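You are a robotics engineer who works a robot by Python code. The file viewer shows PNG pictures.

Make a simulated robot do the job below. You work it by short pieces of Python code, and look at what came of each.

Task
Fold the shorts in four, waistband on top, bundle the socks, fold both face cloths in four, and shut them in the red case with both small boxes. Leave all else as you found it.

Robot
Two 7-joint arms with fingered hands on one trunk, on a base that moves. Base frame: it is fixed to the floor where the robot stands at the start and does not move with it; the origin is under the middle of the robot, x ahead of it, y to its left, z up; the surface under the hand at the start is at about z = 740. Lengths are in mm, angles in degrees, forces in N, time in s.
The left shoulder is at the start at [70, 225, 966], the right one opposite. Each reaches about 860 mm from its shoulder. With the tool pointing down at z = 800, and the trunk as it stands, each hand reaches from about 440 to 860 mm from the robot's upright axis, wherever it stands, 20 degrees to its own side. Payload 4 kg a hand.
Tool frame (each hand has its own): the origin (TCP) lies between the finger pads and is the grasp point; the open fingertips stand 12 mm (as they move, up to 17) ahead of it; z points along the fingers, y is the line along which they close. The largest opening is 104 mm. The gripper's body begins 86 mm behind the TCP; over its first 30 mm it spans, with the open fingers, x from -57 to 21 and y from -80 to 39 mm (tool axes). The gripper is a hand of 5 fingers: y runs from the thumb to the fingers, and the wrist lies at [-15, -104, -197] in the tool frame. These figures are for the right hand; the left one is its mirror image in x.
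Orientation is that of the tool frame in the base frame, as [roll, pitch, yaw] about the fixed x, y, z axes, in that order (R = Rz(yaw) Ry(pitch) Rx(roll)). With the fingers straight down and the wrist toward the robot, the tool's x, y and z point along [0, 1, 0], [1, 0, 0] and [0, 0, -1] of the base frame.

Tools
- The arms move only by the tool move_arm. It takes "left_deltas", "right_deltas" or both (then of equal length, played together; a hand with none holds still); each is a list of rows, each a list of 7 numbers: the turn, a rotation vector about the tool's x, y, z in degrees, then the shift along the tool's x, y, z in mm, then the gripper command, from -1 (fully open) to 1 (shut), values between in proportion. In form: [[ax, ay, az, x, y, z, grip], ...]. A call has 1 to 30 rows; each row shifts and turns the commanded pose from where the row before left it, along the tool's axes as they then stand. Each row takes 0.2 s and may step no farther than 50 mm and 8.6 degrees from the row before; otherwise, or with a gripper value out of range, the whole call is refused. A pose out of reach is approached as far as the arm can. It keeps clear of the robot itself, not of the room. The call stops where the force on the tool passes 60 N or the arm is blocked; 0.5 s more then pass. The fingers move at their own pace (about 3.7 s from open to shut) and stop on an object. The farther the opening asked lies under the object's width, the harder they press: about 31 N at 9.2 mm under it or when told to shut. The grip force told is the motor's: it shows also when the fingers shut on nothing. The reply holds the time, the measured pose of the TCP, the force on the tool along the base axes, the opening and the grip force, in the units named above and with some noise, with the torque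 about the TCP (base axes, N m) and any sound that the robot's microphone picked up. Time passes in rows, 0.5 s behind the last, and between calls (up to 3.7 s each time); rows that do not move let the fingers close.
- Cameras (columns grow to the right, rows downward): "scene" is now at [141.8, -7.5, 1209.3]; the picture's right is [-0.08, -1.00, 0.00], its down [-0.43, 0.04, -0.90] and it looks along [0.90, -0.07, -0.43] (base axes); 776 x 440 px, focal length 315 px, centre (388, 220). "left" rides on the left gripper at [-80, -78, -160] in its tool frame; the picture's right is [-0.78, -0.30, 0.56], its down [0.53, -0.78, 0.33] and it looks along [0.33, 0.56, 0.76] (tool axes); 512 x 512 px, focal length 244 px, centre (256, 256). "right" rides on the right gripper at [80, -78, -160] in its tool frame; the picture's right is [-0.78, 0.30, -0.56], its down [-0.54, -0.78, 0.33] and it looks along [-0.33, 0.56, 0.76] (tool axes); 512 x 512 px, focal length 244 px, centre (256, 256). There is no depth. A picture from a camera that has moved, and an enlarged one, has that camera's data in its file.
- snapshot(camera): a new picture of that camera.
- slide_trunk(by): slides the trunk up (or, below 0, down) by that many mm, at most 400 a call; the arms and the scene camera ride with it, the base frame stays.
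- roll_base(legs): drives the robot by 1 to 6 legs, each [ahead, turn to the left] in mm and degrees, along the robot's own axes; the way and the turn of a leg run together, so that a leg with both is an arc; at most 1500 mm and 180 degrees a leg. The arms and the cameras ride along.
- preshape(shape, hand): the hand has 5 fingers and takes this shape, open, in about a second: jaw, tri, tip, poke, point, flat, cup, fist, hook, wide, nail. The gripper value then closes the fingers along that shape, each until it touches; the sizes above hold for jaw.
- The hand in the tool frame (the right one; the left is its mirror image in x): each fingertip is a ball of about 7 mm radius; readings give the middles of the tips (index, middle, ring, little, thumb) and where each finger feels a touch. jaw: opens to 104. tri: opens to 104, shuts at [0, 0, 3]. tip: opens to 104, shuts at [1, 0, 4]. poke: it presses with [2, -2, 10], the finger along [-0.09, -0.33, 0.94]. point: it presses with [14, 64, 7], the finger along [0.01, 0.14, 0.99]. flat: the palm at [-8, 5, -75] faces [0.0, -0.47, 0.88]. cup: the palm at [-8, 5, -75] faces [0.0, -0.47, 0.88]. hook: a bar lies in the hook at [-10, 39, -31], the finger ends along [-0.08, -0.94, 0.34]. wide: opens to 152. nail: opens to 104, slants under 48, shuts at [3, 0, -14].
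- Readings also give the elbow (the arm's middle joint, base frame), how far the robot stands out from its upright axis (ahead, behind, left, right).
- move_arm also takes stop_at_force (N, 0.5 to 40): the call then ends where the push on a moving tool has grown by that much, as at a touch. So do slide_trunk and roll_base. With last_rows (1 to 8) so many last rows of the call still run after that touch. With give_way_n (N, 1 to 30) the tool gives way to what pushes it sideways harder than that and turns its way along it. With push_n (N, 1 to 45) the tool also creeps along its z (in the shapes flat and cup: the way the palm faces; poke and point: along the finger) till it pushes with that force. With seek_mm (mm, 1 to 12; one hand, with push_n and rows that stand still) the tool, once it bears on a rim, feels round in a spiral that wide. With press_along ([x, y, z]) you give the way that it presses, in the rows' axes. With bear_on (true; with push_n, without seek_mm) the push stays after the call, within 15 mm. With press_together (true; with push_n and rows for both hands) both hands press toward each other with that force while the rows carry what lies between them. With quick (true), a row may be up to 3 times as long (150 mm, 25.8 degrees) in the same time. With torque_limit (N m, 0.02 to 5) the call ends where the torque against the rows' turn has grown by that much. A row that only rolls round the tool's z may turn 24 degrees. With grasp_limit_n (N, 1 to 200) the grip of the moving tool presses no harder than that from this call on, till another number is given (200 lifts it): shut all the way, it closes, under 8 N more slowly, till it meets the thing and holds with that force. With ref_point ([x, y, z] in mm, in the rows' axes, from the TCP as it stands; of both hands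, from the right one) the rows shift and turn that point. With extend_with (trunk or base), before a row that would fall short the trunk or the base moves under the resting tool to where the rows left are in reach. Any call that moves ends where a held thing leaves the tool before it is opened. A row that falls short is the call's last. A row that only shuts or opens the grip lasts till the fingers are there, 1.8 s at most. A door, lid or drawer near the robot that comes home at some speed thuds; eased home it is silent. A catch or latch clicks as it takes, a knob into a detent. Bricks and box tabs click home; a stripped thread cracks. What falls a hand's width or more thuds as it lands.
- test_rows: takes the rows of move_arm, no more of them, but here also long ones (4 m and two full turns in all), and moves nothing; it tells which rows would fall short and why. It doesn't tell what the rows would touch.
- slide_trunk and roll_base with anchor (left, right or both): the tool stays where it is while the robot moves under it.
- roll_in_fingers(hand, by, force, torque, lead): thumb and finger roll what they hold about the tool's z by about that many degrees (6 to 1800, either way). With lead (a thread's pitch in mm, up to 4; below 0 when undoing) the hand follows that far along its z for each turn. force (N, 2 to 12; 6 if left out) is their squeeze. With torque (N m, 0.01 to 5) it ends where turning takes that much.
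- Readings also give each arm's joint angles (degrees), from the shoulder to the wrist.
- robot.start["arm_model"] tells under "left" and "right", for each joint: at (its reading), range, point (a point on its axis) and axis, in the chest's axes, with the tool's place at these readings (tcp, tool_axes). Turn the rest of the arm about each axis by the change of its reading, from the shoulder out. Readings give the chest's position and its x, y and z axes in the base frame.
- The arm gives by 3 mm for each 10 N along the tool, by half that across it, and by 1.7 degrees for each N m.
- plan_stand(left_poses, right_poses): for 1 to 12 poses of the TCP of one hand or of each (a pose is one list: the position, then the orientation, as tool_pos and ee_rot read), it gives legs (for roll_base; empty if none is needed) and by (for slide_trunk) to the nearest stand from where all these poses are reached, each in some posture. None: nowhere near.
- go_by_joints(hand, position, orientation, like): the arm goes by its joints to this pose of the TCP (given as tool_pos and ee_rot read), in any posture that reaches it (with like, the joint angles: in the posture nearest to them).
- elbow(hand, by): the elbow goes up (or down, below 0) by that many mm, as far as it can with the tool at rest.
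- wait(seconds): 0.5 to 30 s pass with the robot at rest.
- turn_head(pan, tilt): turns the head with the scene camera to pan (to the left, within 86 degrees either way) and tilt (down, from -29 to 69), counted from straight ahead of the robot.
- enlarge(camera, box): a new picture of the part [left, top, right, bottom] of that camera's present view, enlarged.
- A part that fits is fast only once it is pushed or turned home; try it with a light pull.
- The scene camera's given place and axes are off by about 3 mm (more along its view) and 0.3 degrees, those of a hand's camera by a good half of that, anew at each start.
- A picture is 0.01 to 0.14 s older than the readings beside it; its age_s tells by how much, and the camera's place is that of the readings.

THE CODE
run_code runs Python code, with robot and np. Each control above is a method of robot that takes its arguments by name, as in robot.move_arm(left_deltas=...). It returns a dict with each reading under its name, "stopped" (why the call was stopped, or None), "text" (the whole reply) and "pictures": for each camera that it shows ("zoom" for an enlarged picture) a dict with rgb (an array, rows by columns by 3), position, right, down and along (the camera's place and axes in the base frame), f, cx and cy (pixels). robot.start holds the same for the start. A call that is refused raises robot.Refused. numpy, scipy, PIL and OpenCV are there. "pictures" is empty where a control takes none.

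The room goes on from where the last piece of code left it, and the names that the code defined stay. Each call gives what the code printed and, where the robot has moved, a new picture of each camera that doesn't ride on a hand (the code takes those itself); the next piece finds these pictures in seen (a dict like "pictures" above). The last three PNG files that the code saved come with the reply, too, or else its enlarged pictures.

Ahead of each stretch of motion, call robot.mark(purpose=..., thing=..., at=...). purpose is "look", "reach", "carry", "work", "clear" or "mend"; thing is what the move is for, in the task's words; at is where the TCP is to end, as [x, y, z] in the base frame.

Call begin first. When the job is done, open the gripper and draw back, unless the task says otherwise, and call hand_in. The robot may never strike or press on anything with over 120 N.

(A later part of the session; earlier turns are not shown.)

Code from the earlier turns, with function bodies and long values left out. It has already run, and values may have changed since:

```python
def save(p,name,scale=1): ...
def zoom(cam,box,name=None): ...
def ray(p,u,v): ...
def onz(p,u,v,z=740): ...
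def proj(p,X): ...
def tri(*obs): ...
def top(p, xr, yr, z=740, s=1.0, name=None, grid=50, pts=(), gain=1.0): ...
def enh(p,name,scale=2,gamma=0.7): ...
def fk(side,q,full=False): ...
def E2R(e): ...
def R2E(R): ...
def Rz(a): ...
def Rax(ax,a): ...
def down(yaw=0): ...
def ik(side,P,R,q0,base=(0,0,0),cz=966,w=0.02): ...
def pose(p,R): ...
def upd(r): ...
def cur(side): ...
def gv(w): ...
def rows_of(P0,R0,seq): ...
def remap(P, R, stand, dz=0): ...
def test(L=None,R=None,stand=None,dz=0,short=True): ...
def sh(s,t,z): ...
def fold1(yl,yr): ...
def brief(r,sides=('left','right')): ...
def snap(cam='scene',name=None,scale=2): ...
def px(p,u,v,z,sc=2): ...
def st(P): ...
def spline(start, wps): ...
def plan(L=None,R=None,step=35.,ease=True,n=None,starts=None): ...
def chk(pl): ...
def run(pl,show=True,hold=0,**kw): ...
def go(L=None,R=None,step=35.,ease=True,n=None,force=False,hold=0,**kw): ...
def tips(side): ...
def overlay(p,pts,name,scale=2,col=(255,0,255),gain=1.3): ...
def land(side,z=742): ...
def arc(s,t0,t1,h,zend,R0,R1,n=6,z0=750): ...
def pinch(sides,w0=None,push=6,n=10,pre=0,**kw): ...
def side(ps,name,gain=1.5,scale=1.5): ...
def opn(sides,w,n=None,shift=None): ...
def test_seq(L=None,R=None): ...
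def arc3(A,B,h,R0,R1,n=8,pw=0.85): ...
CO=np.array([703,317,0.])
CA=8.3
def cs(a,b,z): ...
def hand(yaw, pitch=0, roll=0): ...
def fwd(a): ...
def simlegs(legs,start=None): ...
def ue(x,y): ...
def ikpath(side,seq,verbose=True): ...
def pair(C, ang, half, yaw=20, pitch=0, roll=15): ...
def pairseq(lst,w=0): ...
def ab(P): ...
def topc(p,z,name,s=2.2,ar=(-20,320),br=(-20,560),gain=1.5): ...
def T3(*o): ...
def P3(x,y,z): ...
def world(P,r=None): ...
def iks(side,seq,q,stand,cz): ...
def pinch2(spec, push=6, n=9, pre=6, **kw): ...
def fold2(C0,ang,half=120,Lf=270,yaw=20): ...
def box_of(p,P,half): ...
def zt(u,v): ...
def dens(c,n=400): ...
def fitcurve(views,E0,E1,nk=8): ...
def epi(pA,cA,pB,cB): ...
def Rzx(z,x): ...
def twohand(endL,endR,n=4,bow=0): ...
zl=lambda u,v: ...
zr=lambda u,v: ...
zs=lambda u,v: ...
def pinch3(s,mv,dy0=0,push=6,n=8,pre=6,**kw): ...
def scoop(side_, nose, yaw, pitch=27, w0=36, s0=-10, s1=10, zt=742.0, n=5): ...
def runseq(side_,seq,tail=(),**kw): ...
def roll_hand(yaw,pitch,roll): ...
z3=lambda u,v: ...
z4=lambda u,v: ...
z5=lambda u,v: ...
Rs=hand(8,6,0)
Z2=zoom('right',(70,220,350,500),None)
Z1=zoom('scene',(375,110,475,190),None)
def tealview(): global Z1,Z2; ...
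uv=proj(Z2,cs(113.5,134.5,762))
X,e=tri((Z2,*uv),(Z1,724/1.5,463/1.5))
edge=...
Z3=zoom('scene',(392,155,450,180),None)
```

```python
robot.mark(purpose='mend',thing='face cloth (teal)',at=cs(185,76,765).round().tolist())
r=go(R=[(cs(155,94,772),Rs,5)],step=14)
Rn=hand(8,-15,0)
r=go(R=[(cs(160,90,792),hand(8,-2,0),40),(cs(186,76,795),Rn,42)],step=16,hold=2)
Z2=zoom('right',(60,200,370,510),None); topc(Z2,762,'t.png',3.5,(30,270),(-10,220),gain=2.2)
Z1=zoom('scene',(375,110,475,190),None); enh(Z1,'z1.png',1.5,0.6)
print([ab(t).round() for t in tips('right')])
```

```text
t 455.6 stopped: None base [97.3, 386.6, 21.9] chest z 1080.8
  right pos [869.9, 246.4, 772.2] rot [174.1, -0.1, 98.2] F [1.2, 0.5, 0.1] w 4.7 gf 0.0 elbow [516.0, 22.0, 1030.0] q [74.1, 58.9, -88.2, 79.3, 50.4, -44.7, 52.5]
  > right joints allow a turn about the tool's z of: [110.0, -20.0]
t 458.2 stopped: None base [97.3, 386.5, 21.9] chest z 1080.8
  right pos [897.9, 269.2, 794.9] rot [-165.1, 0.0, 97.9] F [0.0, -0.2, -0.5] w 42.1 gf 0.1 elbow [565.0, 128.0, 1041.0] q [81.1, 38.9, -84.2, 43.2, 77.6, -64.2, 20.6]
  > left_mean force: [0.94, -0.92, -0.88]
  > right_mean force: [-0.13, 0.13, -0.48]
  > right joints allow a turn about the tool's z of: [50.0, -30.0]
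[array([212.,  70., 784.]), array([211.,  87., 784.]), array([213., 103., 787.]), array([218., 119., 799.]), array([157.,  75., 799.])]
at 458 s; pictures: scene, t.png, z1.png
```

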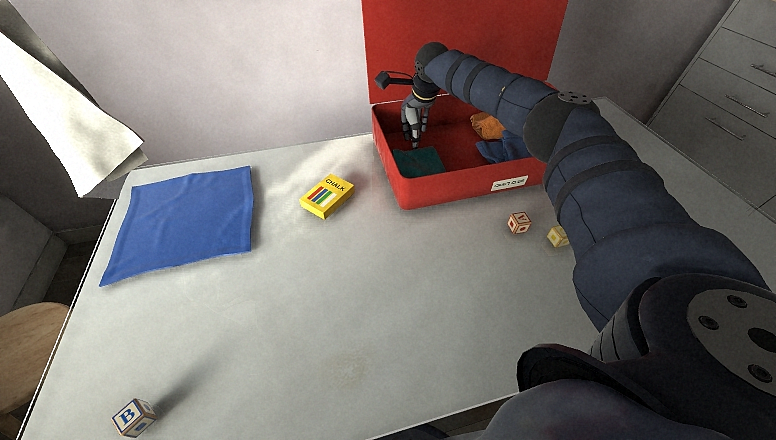

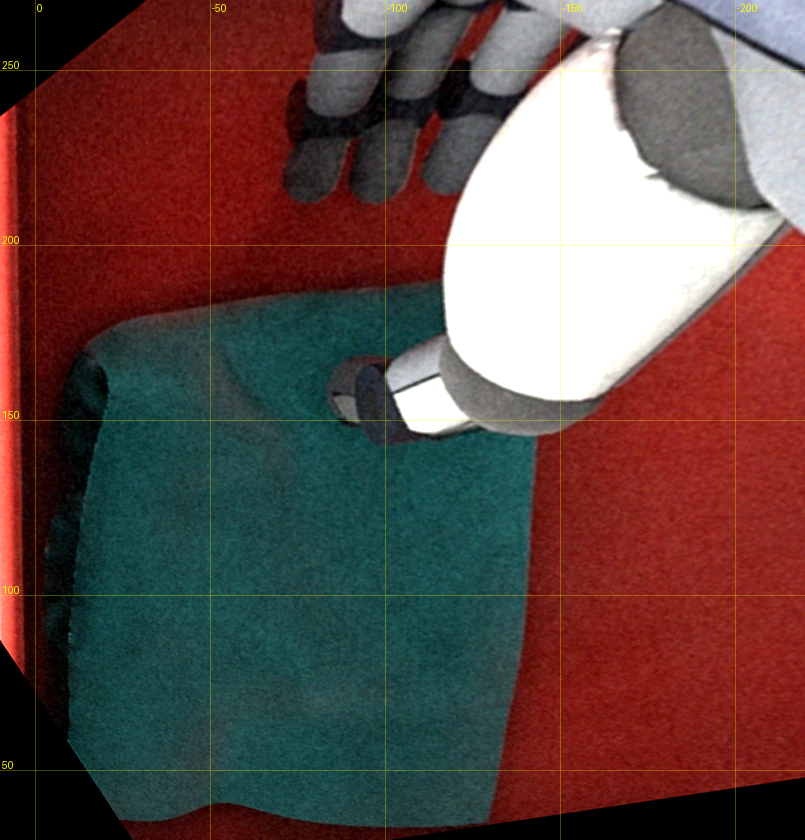

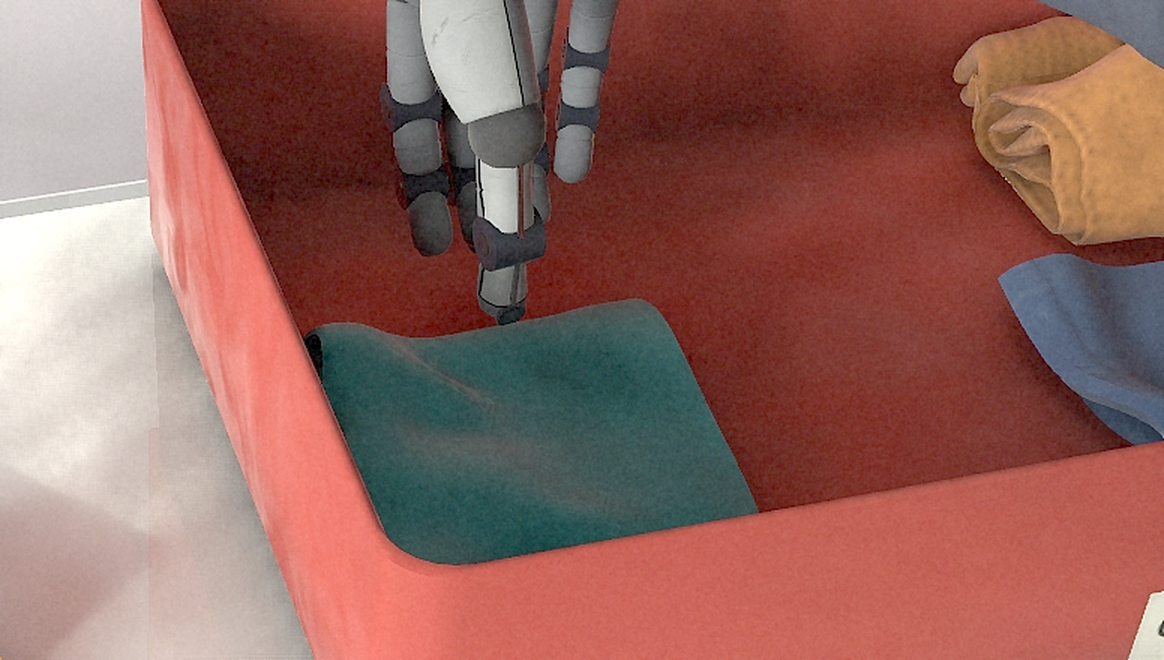

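```python
S=snap('scene','s.png',2)
tealview()
print(cur('right'), [ab(t) for t in tips('right')])
```

```text
(array([897.9, 269.2, 794.9]), array([[-1.37444546e-01,  9.57204652e-01, -2.54692465e-01],
       [ 9.90509463e-01,  1.32823122e-01, -3.53415000e-02],
       [-2.77555756e-17, -2.57132793e-01, -9.66376079e-01]])) [array([212.,  70., 784.]), array([211.,  87., 784.]), array([213., 103., 787.]), array([218., 119., 799.]), array([157.,  75., 799.])]
at 458 s; pictures: s.png, t.png, z1.png
```

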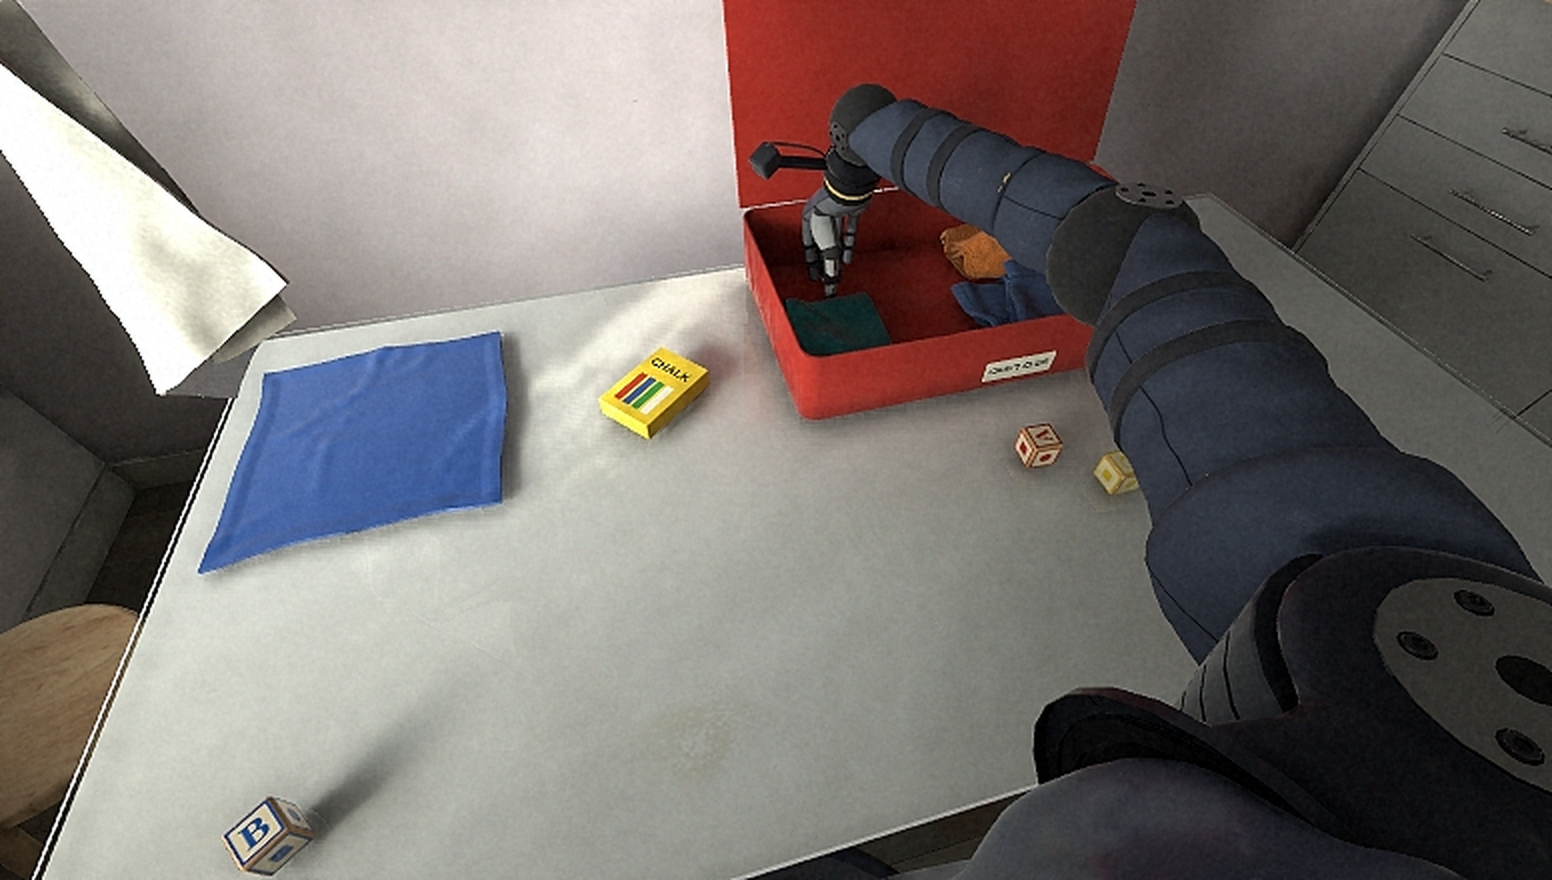

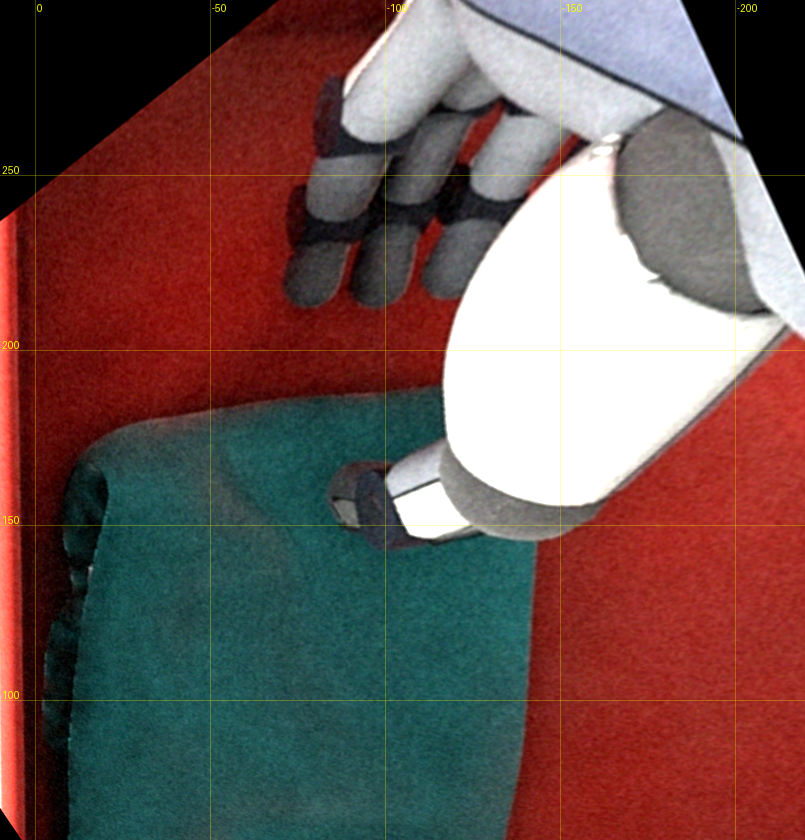

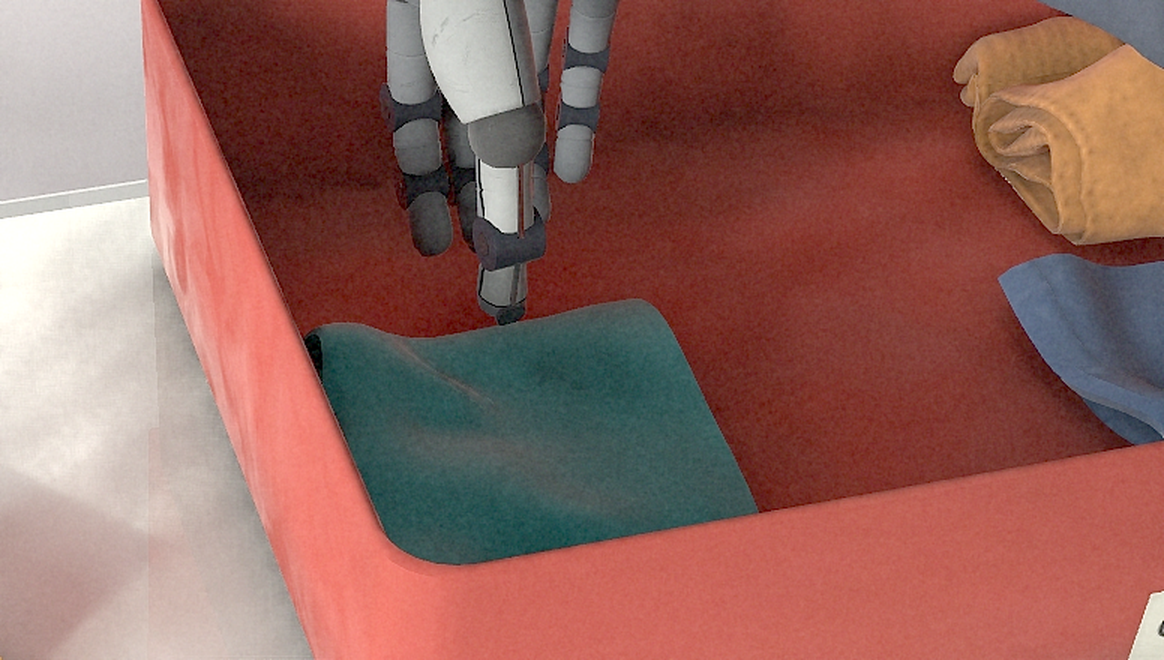

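```python
Rt=hand(8,-15,0)
w0=48
thumb_t=np.array([0,-(w0/2+7.5),2.7])
TH=cs(140,75,768)
P0=TH-Rt@thumb_t
print(ab(P0), ab(P0+Rt@np.array([6,w0/2+7,3.5])))
robot.mark(purpose='mend',thing='teal face cloth',at=[float(x) for x in P0])
r=go(R=[(P0+[0,0,12]+fwd(8)*1,Rt,w0),(P0,Rt,w0)],n=5,stop_at_force=7,hold=2)
print([ab(t) for t in tips('right')], r['right_fingertips'])
tealview()
```

```text
[171.  75. 762.] [200.  69. 751.]
t 460.3 stopped: None base [97.3, 386.5, 21.9] chest z 1080.9
  right pos [884.0, 266.9, 764.1] rot [-165.4, -0.1, 97.8] F [0.3, -0.5, 4.1] w 47.3 gf 0.1 elbow [558.0, 112.0, 1027.0] q [77.5, 41.6, -84.3, 48.7, 75.7, -61.2, 24.4]
  > left_mean force: [1.34, -0.16, -1.23]
  > right_mean force: [0.48, -0.55, 3.43]
  > right_touch: [[10.1, 32.1, 11.6], -, -, -, -]
  > right joints allow a turn about the tool's z of: [60.0, -40.0]
[array([200.,  70., 753.]), array([200.,  87., 752.]), array([202., 104., 756.]), array([206., 119., 768.]), array([140.,  75., 769.])] [[5.7, 29.9, 3.8], [-10.6, 30.7, 4.7], [-28.0, 31.3, 0.5], [-42.9, 32.6, -12.3], [0.6, -32.2, 3.3]]
at 460 s; pictures: scene, t.png, z1.png
```

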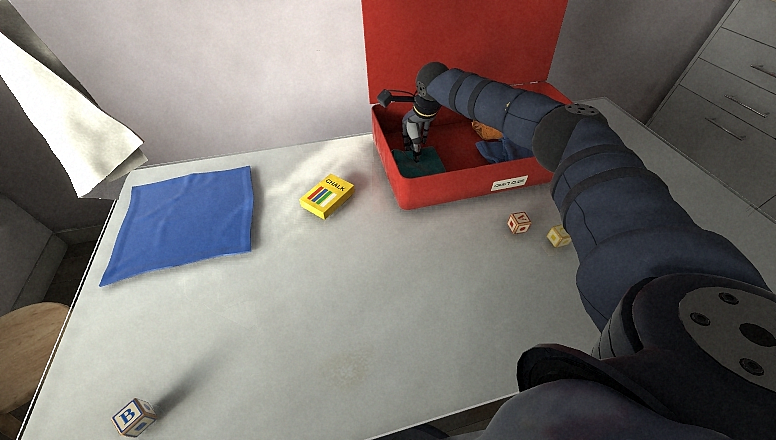

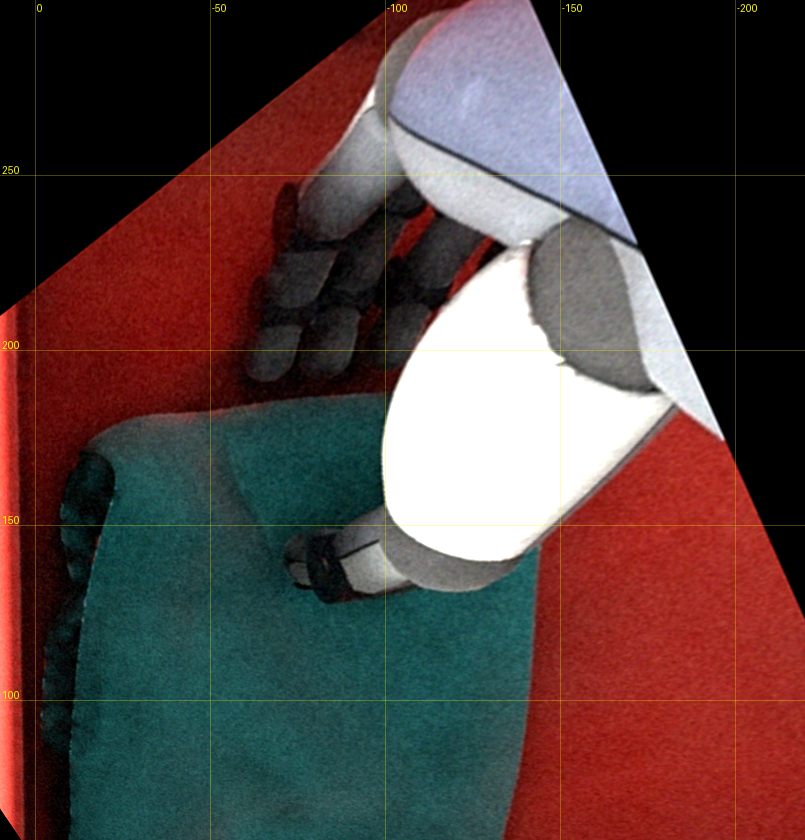

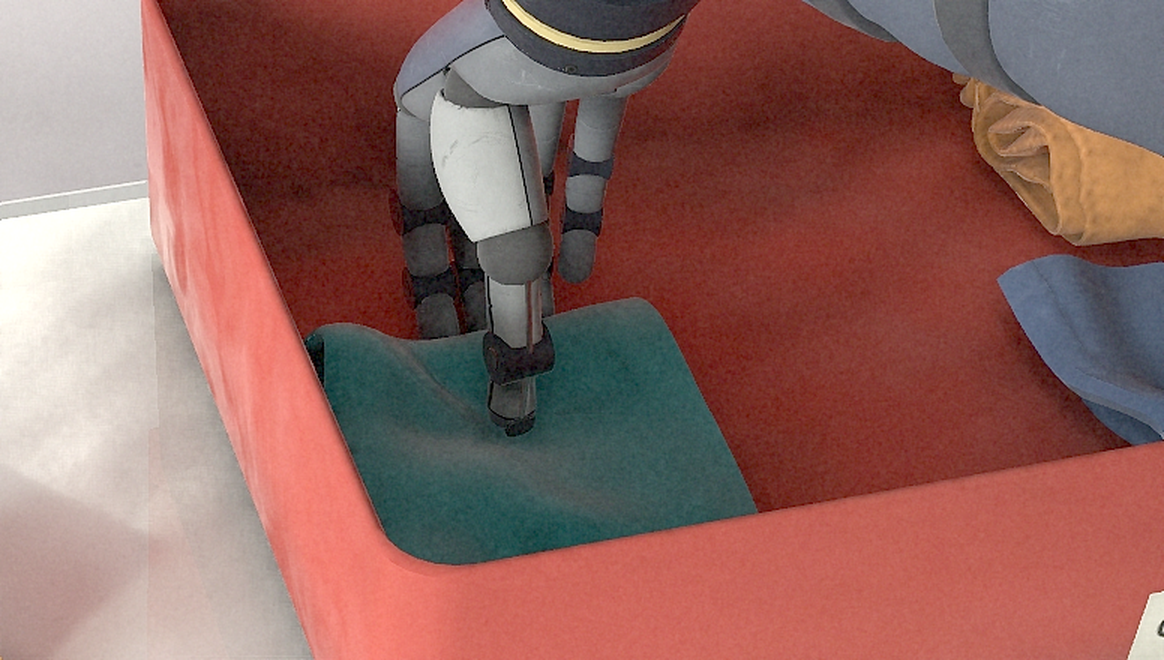

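```python
Pc,Rc=cur('right')
TH0=Pc+Rc@np.array([0,-(48/2+7.5),2.7])
seq=[]
for w in np.arange(44,11,-4):
    dz=-min(3.0,0.257*(48-w))
    seq.append((TH0+[0,0,dz]-Rc@np.array([0,-(w/2+7.5),2.7]),Rc,float(w)))
print([ab(s[0]) for s in seq])
robot.mark(purpose='mend',thing='teal face cloth',at=[float(x) for x in seq[-1][0]])
r=runseq('right',seq,tail=(0,0),grasp_limit_n=18)
print([ab(t) for t in tips('right')], r['right_fingertips'])
tealview()
```

```text
[array([170.,  76., 764.]), array([168.,  76., 763.]), array([166.,  76., 763.]), array([164.,  76., 763.]), array([162.,  76., 764.]), array([160.,  76., 764.]), array([158.,  76., 765.]), array([156.,  76., 765.]), array([154.,  76., 766.])]
t 463.0 stopped: None base [97.3, 386.5, 21.9] chest z 1080.6
  right pos [866.3, 264.9, 765.0] rot [-165.2, -0.1, 97.8] F [1.4, -0.1, 2.3] w 14.3 gf 18.4 elbow [552.0, 91.0, 1032.0] q [78.3, 45.5, -87.1, 56.7, 75.5, -61.2, 29.2]
  > left_mean force: [1.94, -0.44, -0.95]
  > right_mean force: [1.47, -0.17, 2.22]
  > right joints allow a turn about the tool's z of: [70.0, -50.0]
[array([167.,  70., 758.]), array([166.,  87., 759.]), array([164., 104., 763.]), array([168., 117., 773.]), array([147.,  74., 767.])] [[5.3, 14.3, 3.5], [-11.8, 13.3, 2.3], [-28.7, 10.0, -0.3], [-42.2, 11.3, -11.8], [1.2, -7.0, 0.1]]
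at 463 s; pictures: scene, t.png, z1.png
```

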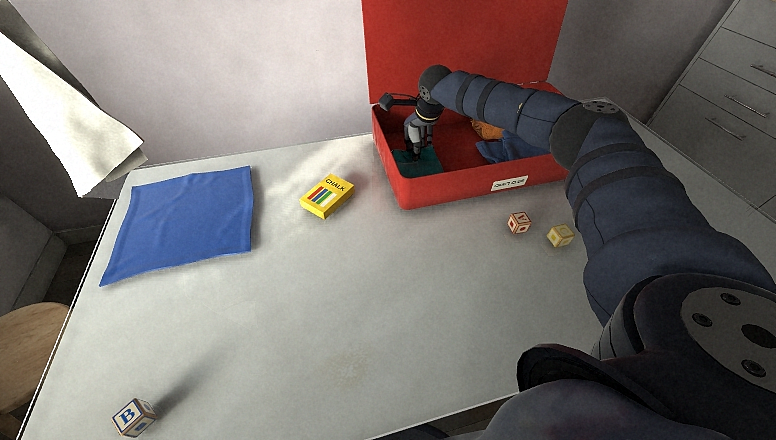

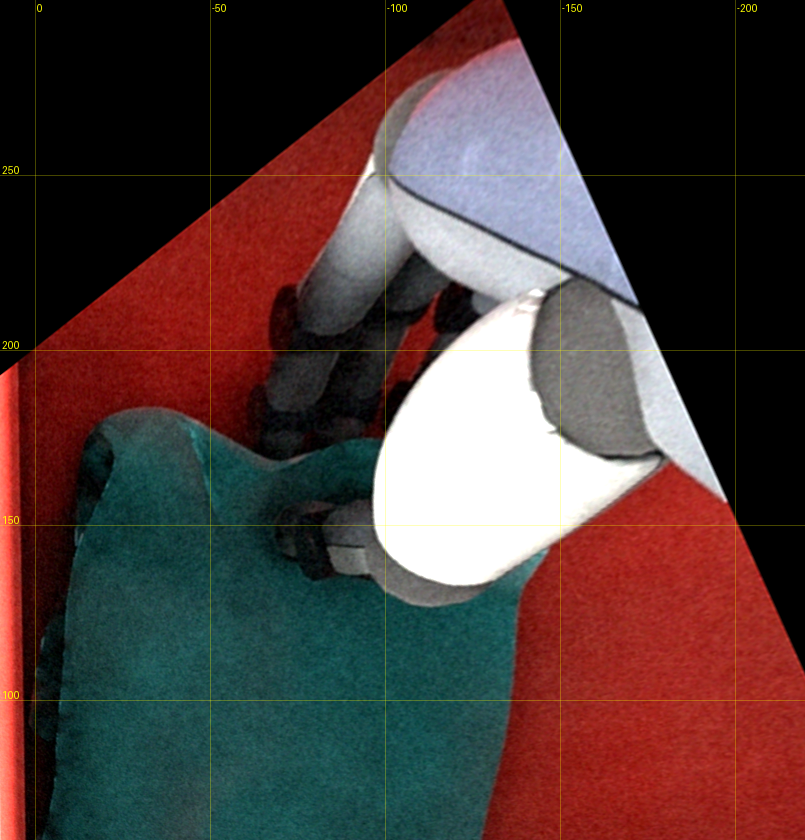

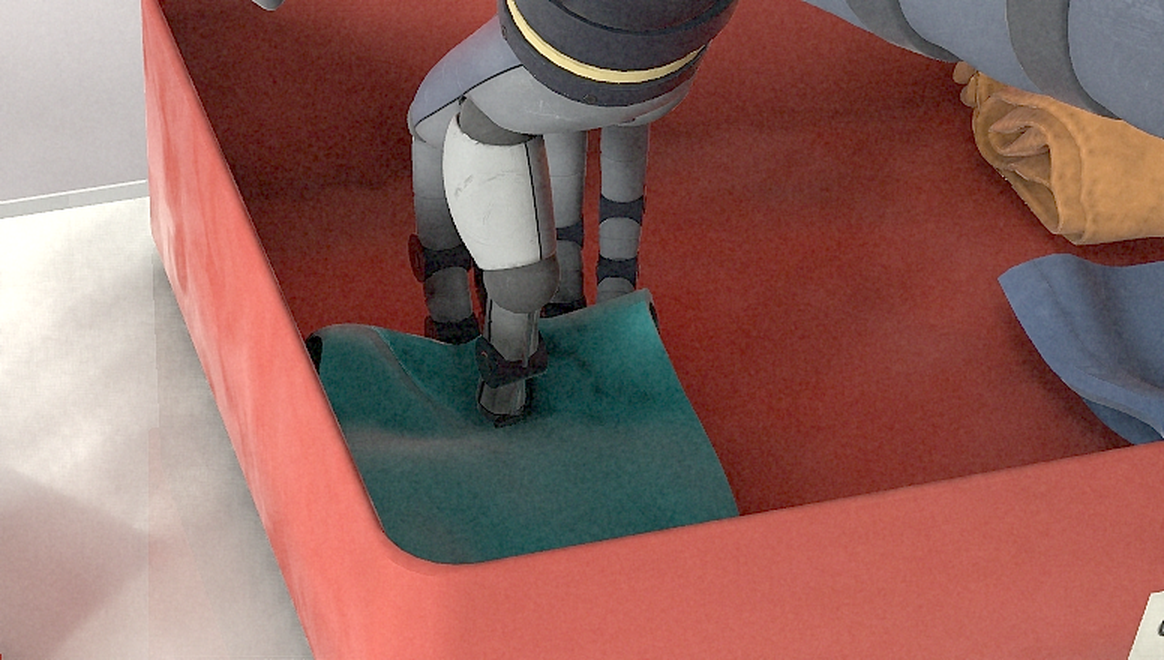

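```python
W=[(cs(146,76,800),hand(8,-11,0),0),(cs(118,76,860),hand(8,-3,0),0),(cs(92,76,902),hand(8,4,0),0)]
robot.mark(purpose='mend',thing='teal face cloth',at=[float(x) for x in W[-1][0]])
r=go(R=W,step=22)
Z2=zoom('right',(0,150,400,512),None); enh(Z2,'z2.png',1.0,0.55)
Z1=zoom('scene',(350,90,480,200),None); enh(Z1,'z1.png',1.2,0.6)
```

```text
t 465.3 stopped: None base [97.3, 386.6, 21.9] chest z 1081.2
  right pos [804.9, 255.4, 900.9] rot [176.2, 0.2, 97.9] F [0.5, -0.3, -0.9] w 10.7 gf 18.2 elbow [493.0, -14.0, 1076.0] q [87.3, 67.2, -84.9, 99.3, 58.0, -65.6, 52.5]
  > right joints allow a turn about the tool's z of: [150.0, -130.0]
at 466 s; pictures: scene, z2.png, z1.png
```

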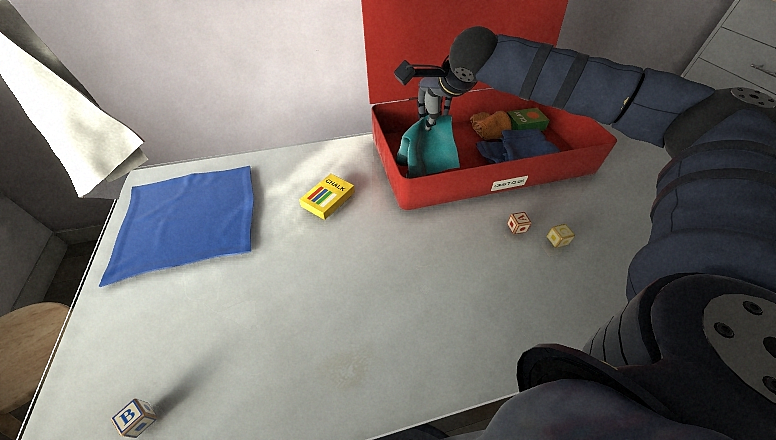

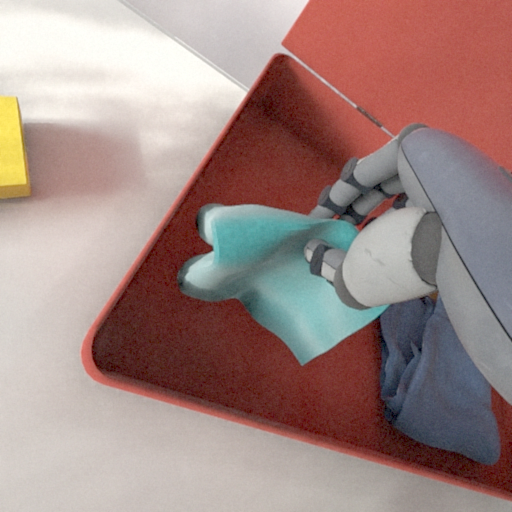

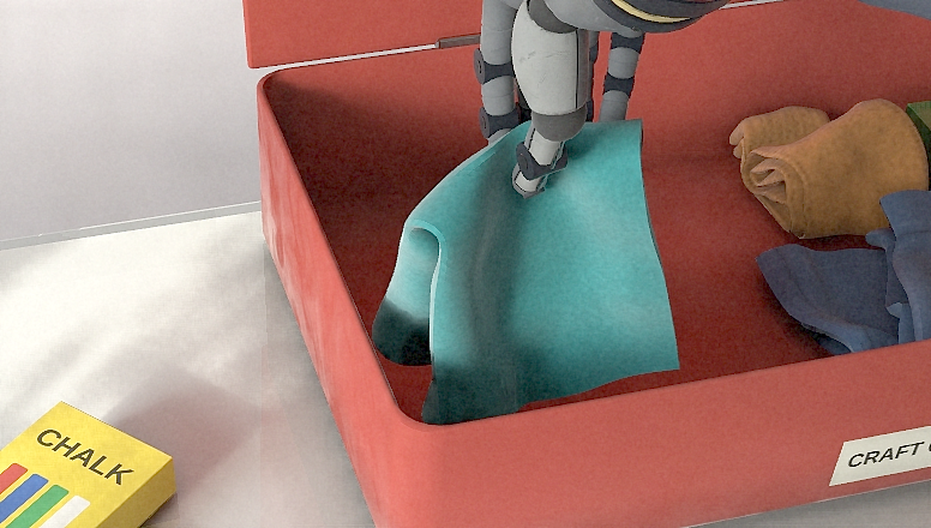

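```python
print(Z1['rgb'].shape,Z2['rgb'].shape)
Za=zoom('right',(130,290,330,470),None); enh(Za,'z2.png',2.0,0.55)
Zb=zoom('scene',(390,105,470,185),None); enh(Zb,'z1.png',2.0,0.6)
X,e=tri((Z1,679/1.2,368/1.2),(Z2,303,365)); print(ab(X),e)
print(Za['rgb'].shape,Zb['rgb'].shape)
```

```text
(440, 776, 3) (512, 512, 3)
[ 41. 146. 805.] [2.2, 2.2]
(512, 512, 3) (440, 776, 3)
at 467 s; pictures: z2.png, z1.png
```

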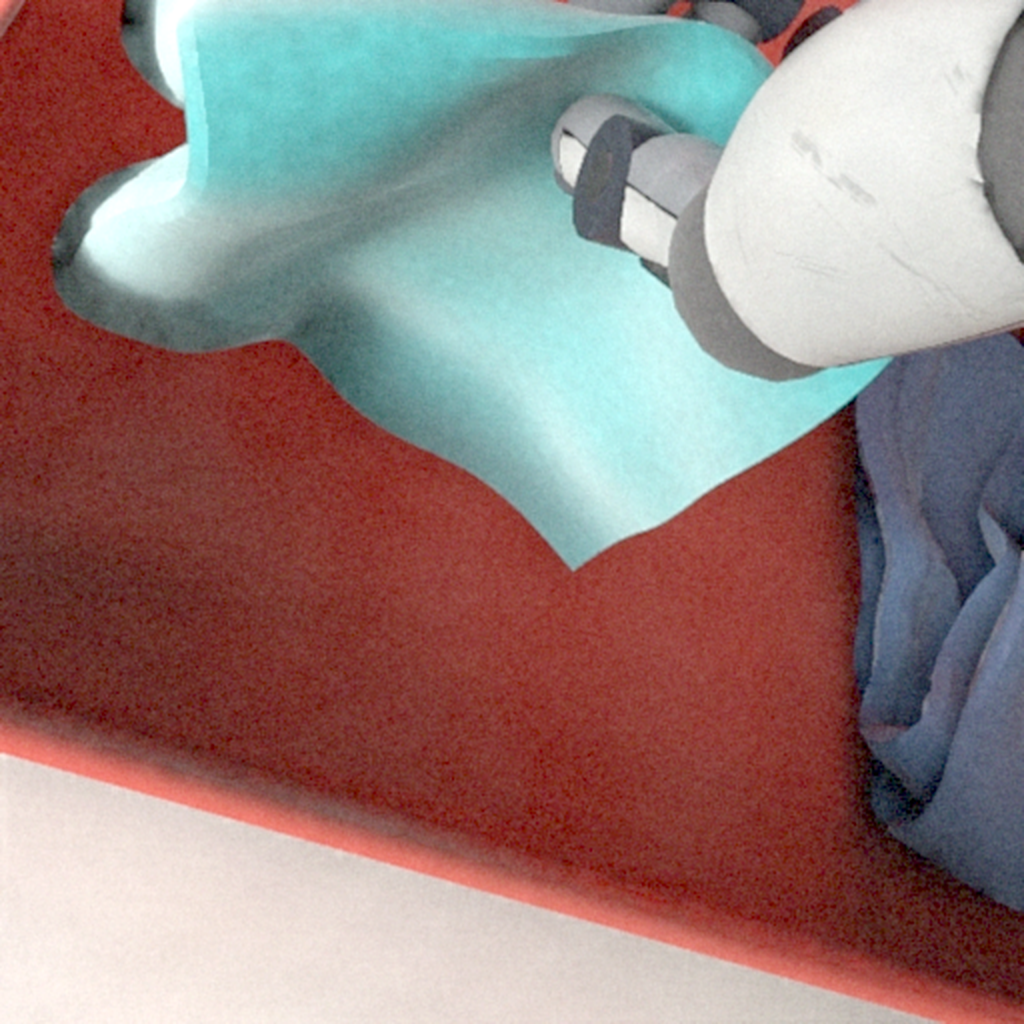

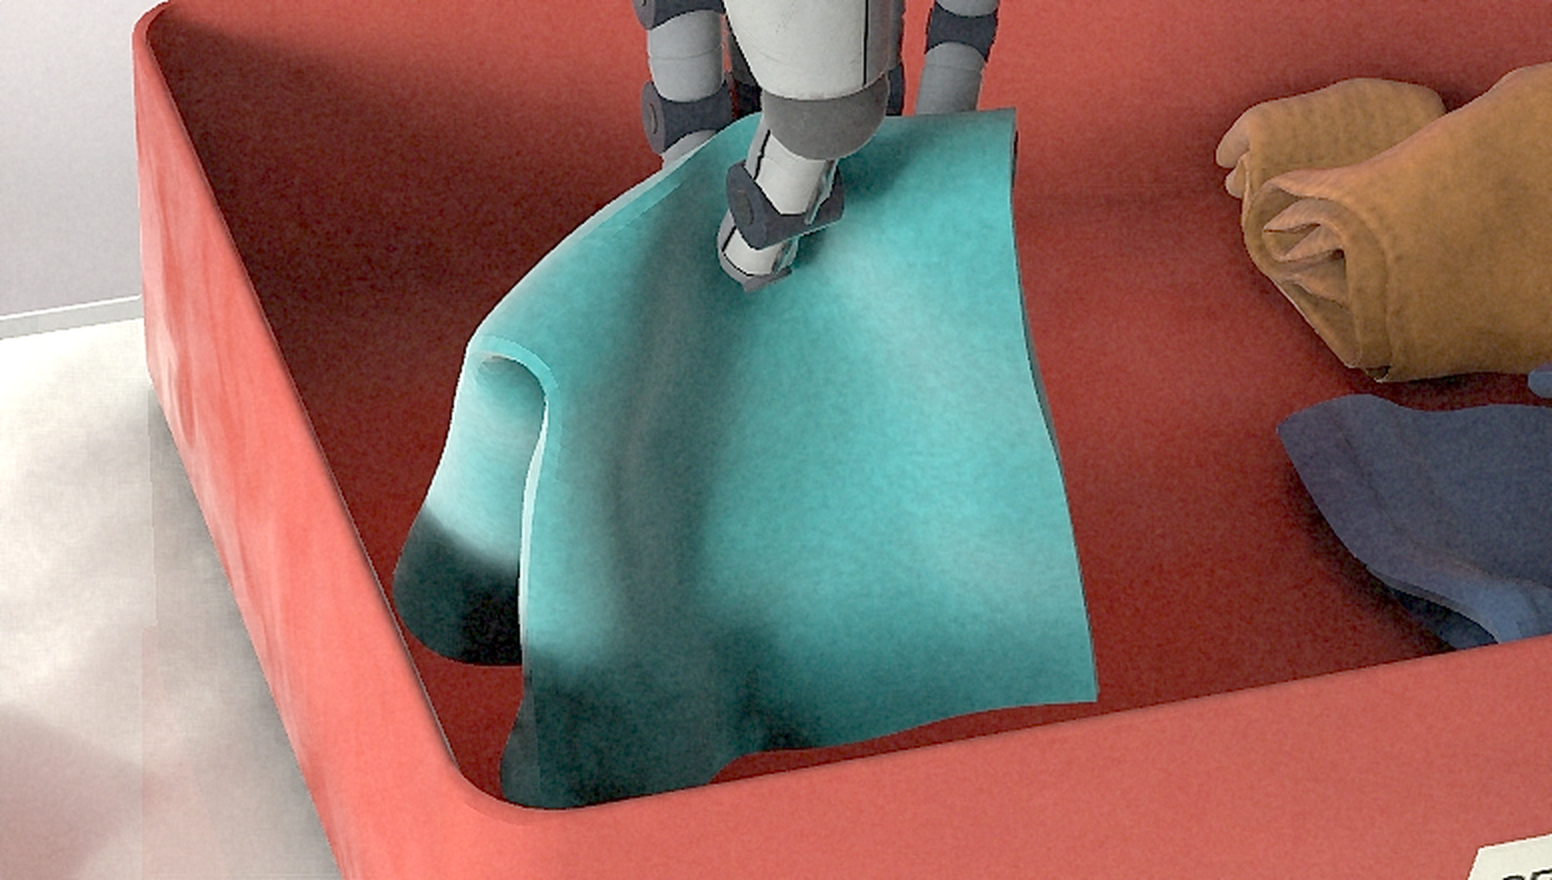

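```python
def ona(p,u,v,a):
    o,d=ray(p,u,v); n=Rz(CA)@np.array([1.,0,0]); t=(a-(o-CO)@n)/(d@n); return o+t*d
for a in (85,95,105):
    Tt=ona(Zb,1015/2,110/2,a); print(a,ab(Tt),np.linalg.norm(Tt-X).round())
# left end of spine
A1,e=tri((Zb,490/2,340/2),(Z2,214,215)); print('spine left',ab(A1),e)
A2,e=tri((Zb,400/2,610/2),(Z2,198,215)); print('rear flap left bottom',ab(A2),e)
A3,e=tri((Zb,503/2,790/2),(Z2,180,280)); print('front flap left bottom',ab(A3),e)
print(np.linalg.norm(A1-A2),np.linalg.norm(A1-A3))
```

```text
85 [ 85. 128. 917.] 122.0
95 [ 95. 133. 910.] 119.0
105 [105. 138. 904.] 118.0
spine left [ 79.  17. 888.] [3.8, 3.8]
rear flap left bottom [116.  14. 792.] [0.8, 0.8]
front flap left bottom [ 68.  27. 778.] [1.6, 1.6]
102.89193360025855 110.61740369399385
at 467 s; pictures: none, as the robot has not moved
```

```python
W=[(cs(72,77,872),hand(8,4,0),0),(cs(72,77,852),hand(8,3,0),0),(cs(104,77,841),hand(8,0,0),0),(cs(152,76,821),hand(8,-5,0),0),(cs(192,75,797),hand(8,-10,0),0),(cs(209,75,778),hand(8,-13,0),0)]
print(test(R=W))
robot.mark(purpose='mend',thing='teal face cloth',at=[float(x) for x in W[-1][0]])
r=go(R=W,step=16)
tealview()
```

```text
every row is in reach
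t 470.8 stopped: None base [97.3, 386.5, 21.9] chest z 1081.5
  right pos [920.6, 273.2, 777.9] rot [-167.0, 0.1, 98.2] F [-0.2, 0.5, 0.5] w 8.3 gf 17.7 elbow [570.0, 164.0, 1032.0] q [79.7, 32.5, -82.9, 30.5, 78.6, -59.9, 13.6]
  > right joints allow a turn about the tool's z of: [40.0, -10.0]
at 471 s; pictures: scene, t.png, z1.png
```

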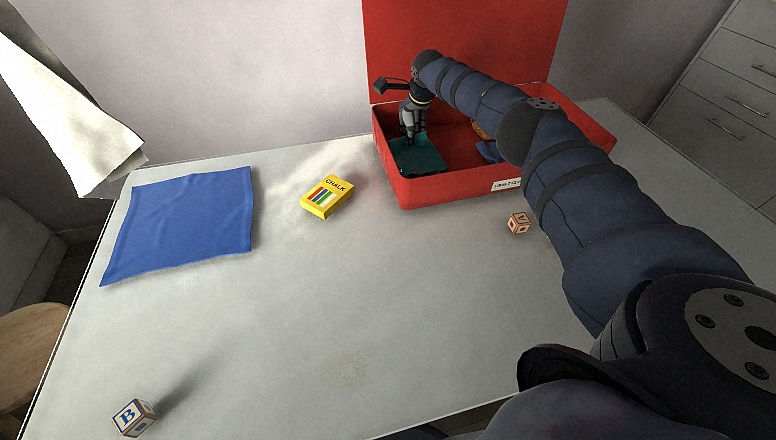

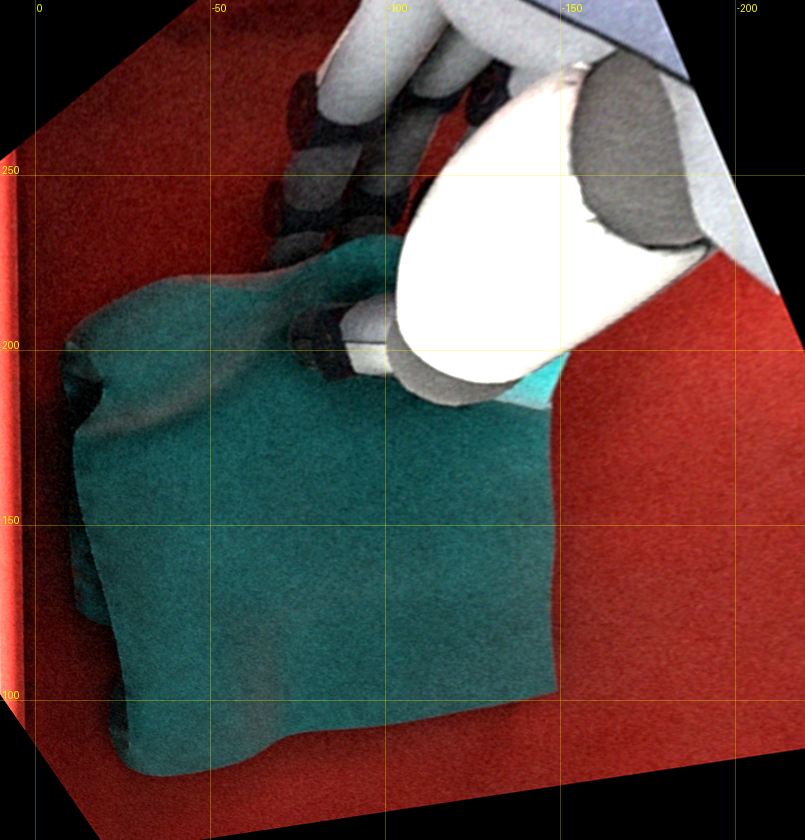

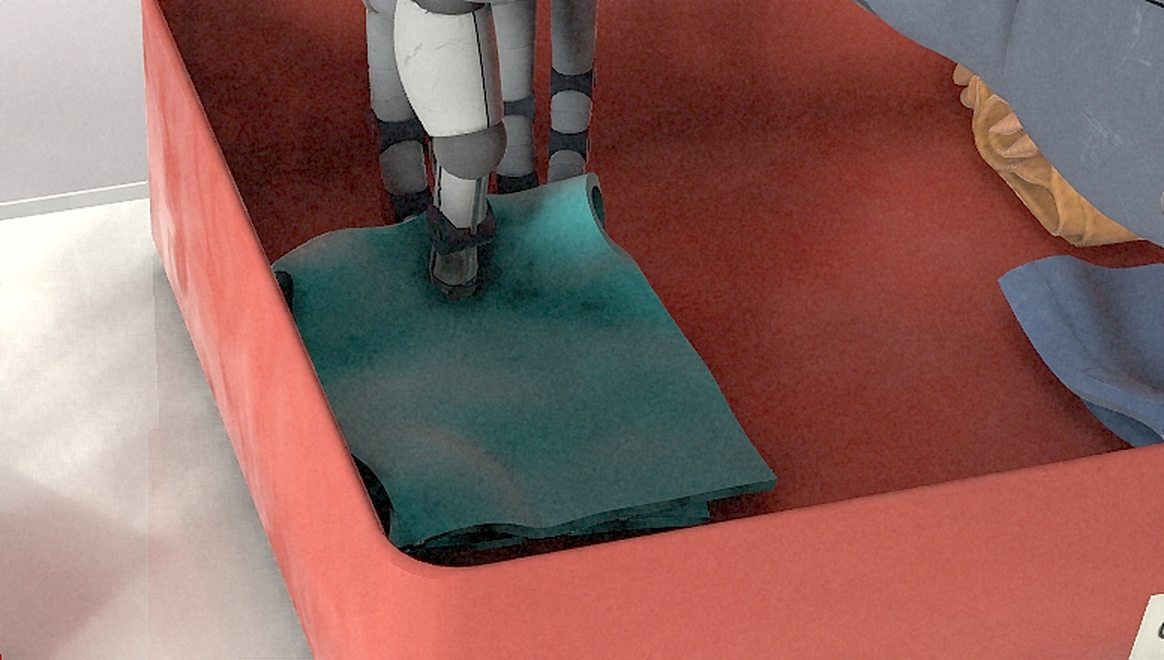

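```python
Zb=zoom('scene',(385,135,455,185),None); enh(Zb,'z1.png',2.0,0.45)
Za=zoom('right',(60,280,290,510),None); enh(Za,'z2.png',2.0,0.45)
```

```text
at 471 s; pictures: z1.png, z2.png
```

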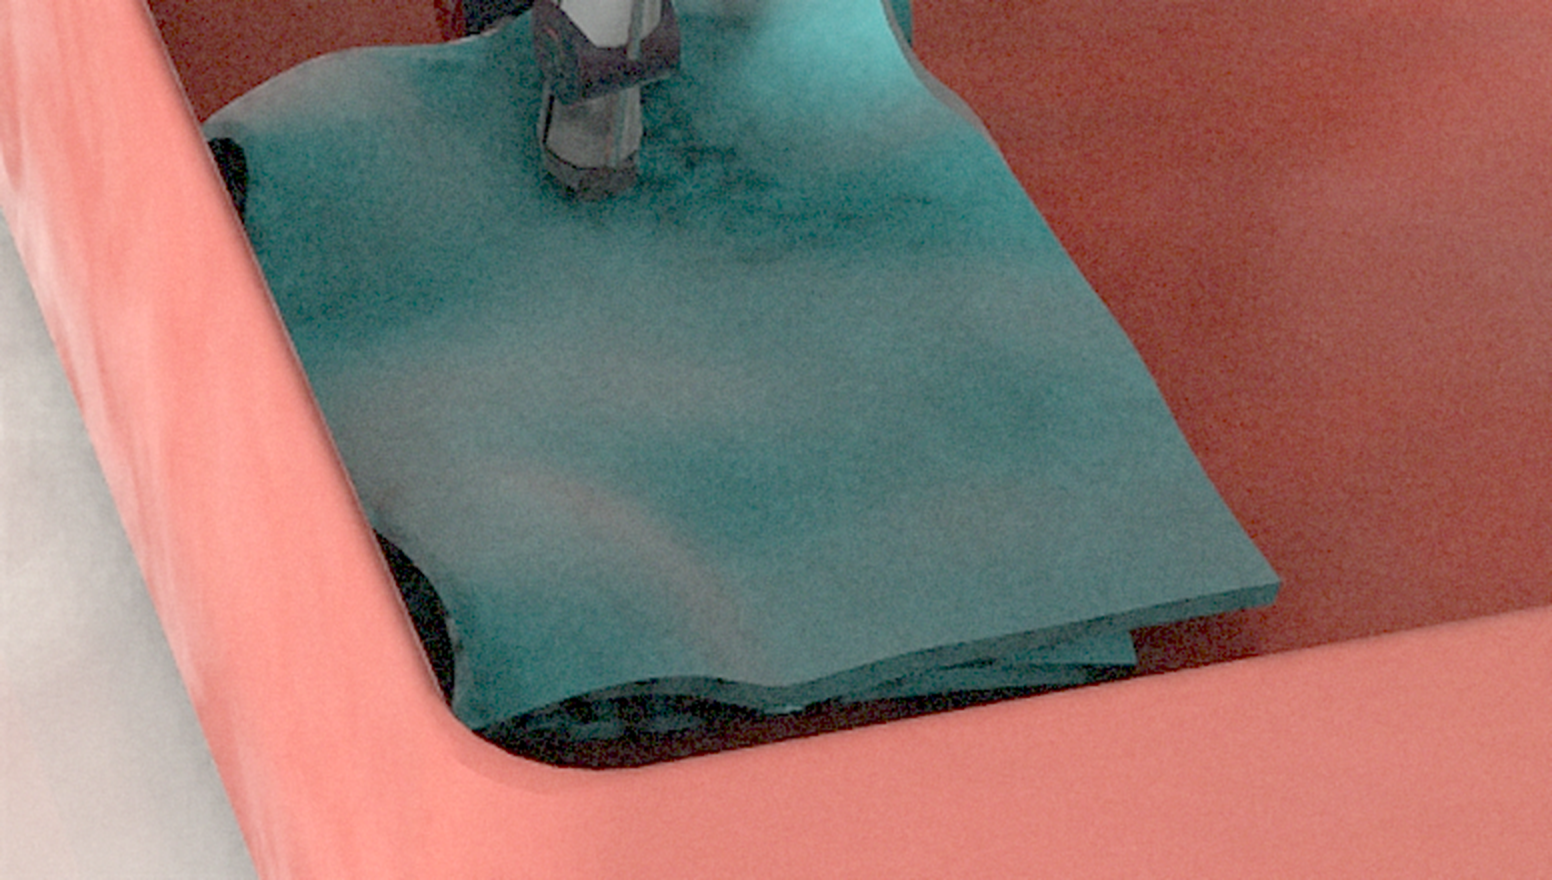

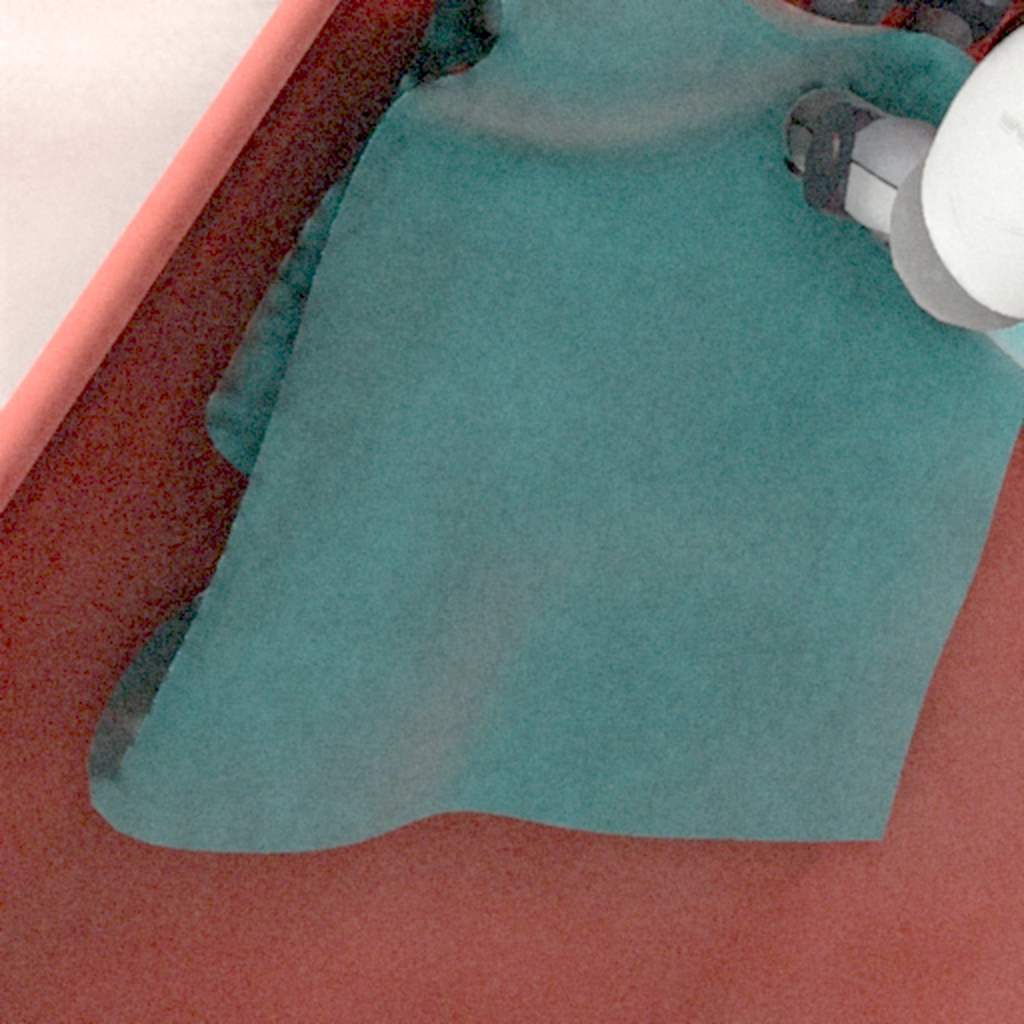

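```python
for u,v,z in((1280,582,765),(1135,660,754),(1105,672,749)): print(ab(onz(Zb,u/2,v/2,z)))
W=[(cs(226,80,777),hand(3,-3,0),0)]
print(test(R=W))
print(test(R=W+[(cs(236,80,776),hand(3,3,0),26),(cs(246,80,800),hand(3,10,0),26)]))
```

```text
[ 87. 145. 765.]
[ 87. 125. 754.]
[ 91. 122. 749.]
every row is in reach
REFUSED 26.0 is not a number from -1 to 1
at 471 s; pictures: scene
```

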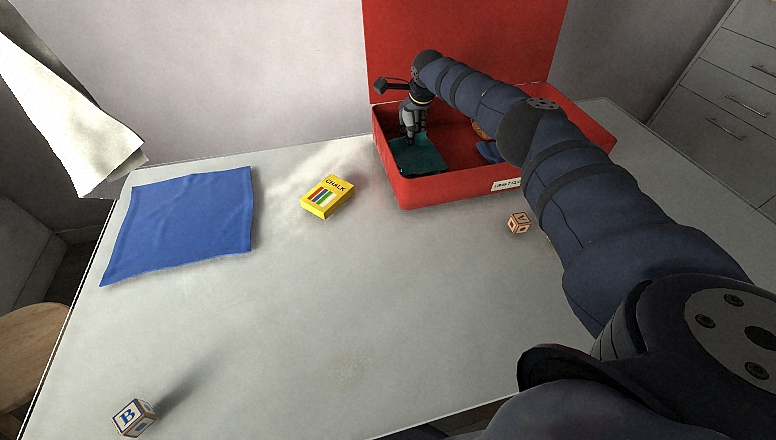

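```python
robot.mark(purpose='mend',thing='teal face cloth',at=[float(x) for x in W[-1][0]])
r=go(R=W,n=4)
tealview()
```

```text
t 472.2 stopped: None base [97.3, 386.6, 21.9] chest z 1081.3
  right pos [938.8, 270.4, 776.9] rot [-177.2, -0.4, 93.1] F [0.2, 0.4, -0.1] w 8.3 gf 17.8 elbow [563.0, 129.0, 1031.0] q [79.1, 38.7, -88.0, 43.3, 70.8, -49.8, 31.2]
  > right joints allow a turn about the tool's z of: [40.0, -30.0]
at 472 s; pictures: scene, t.png, z1.png
```

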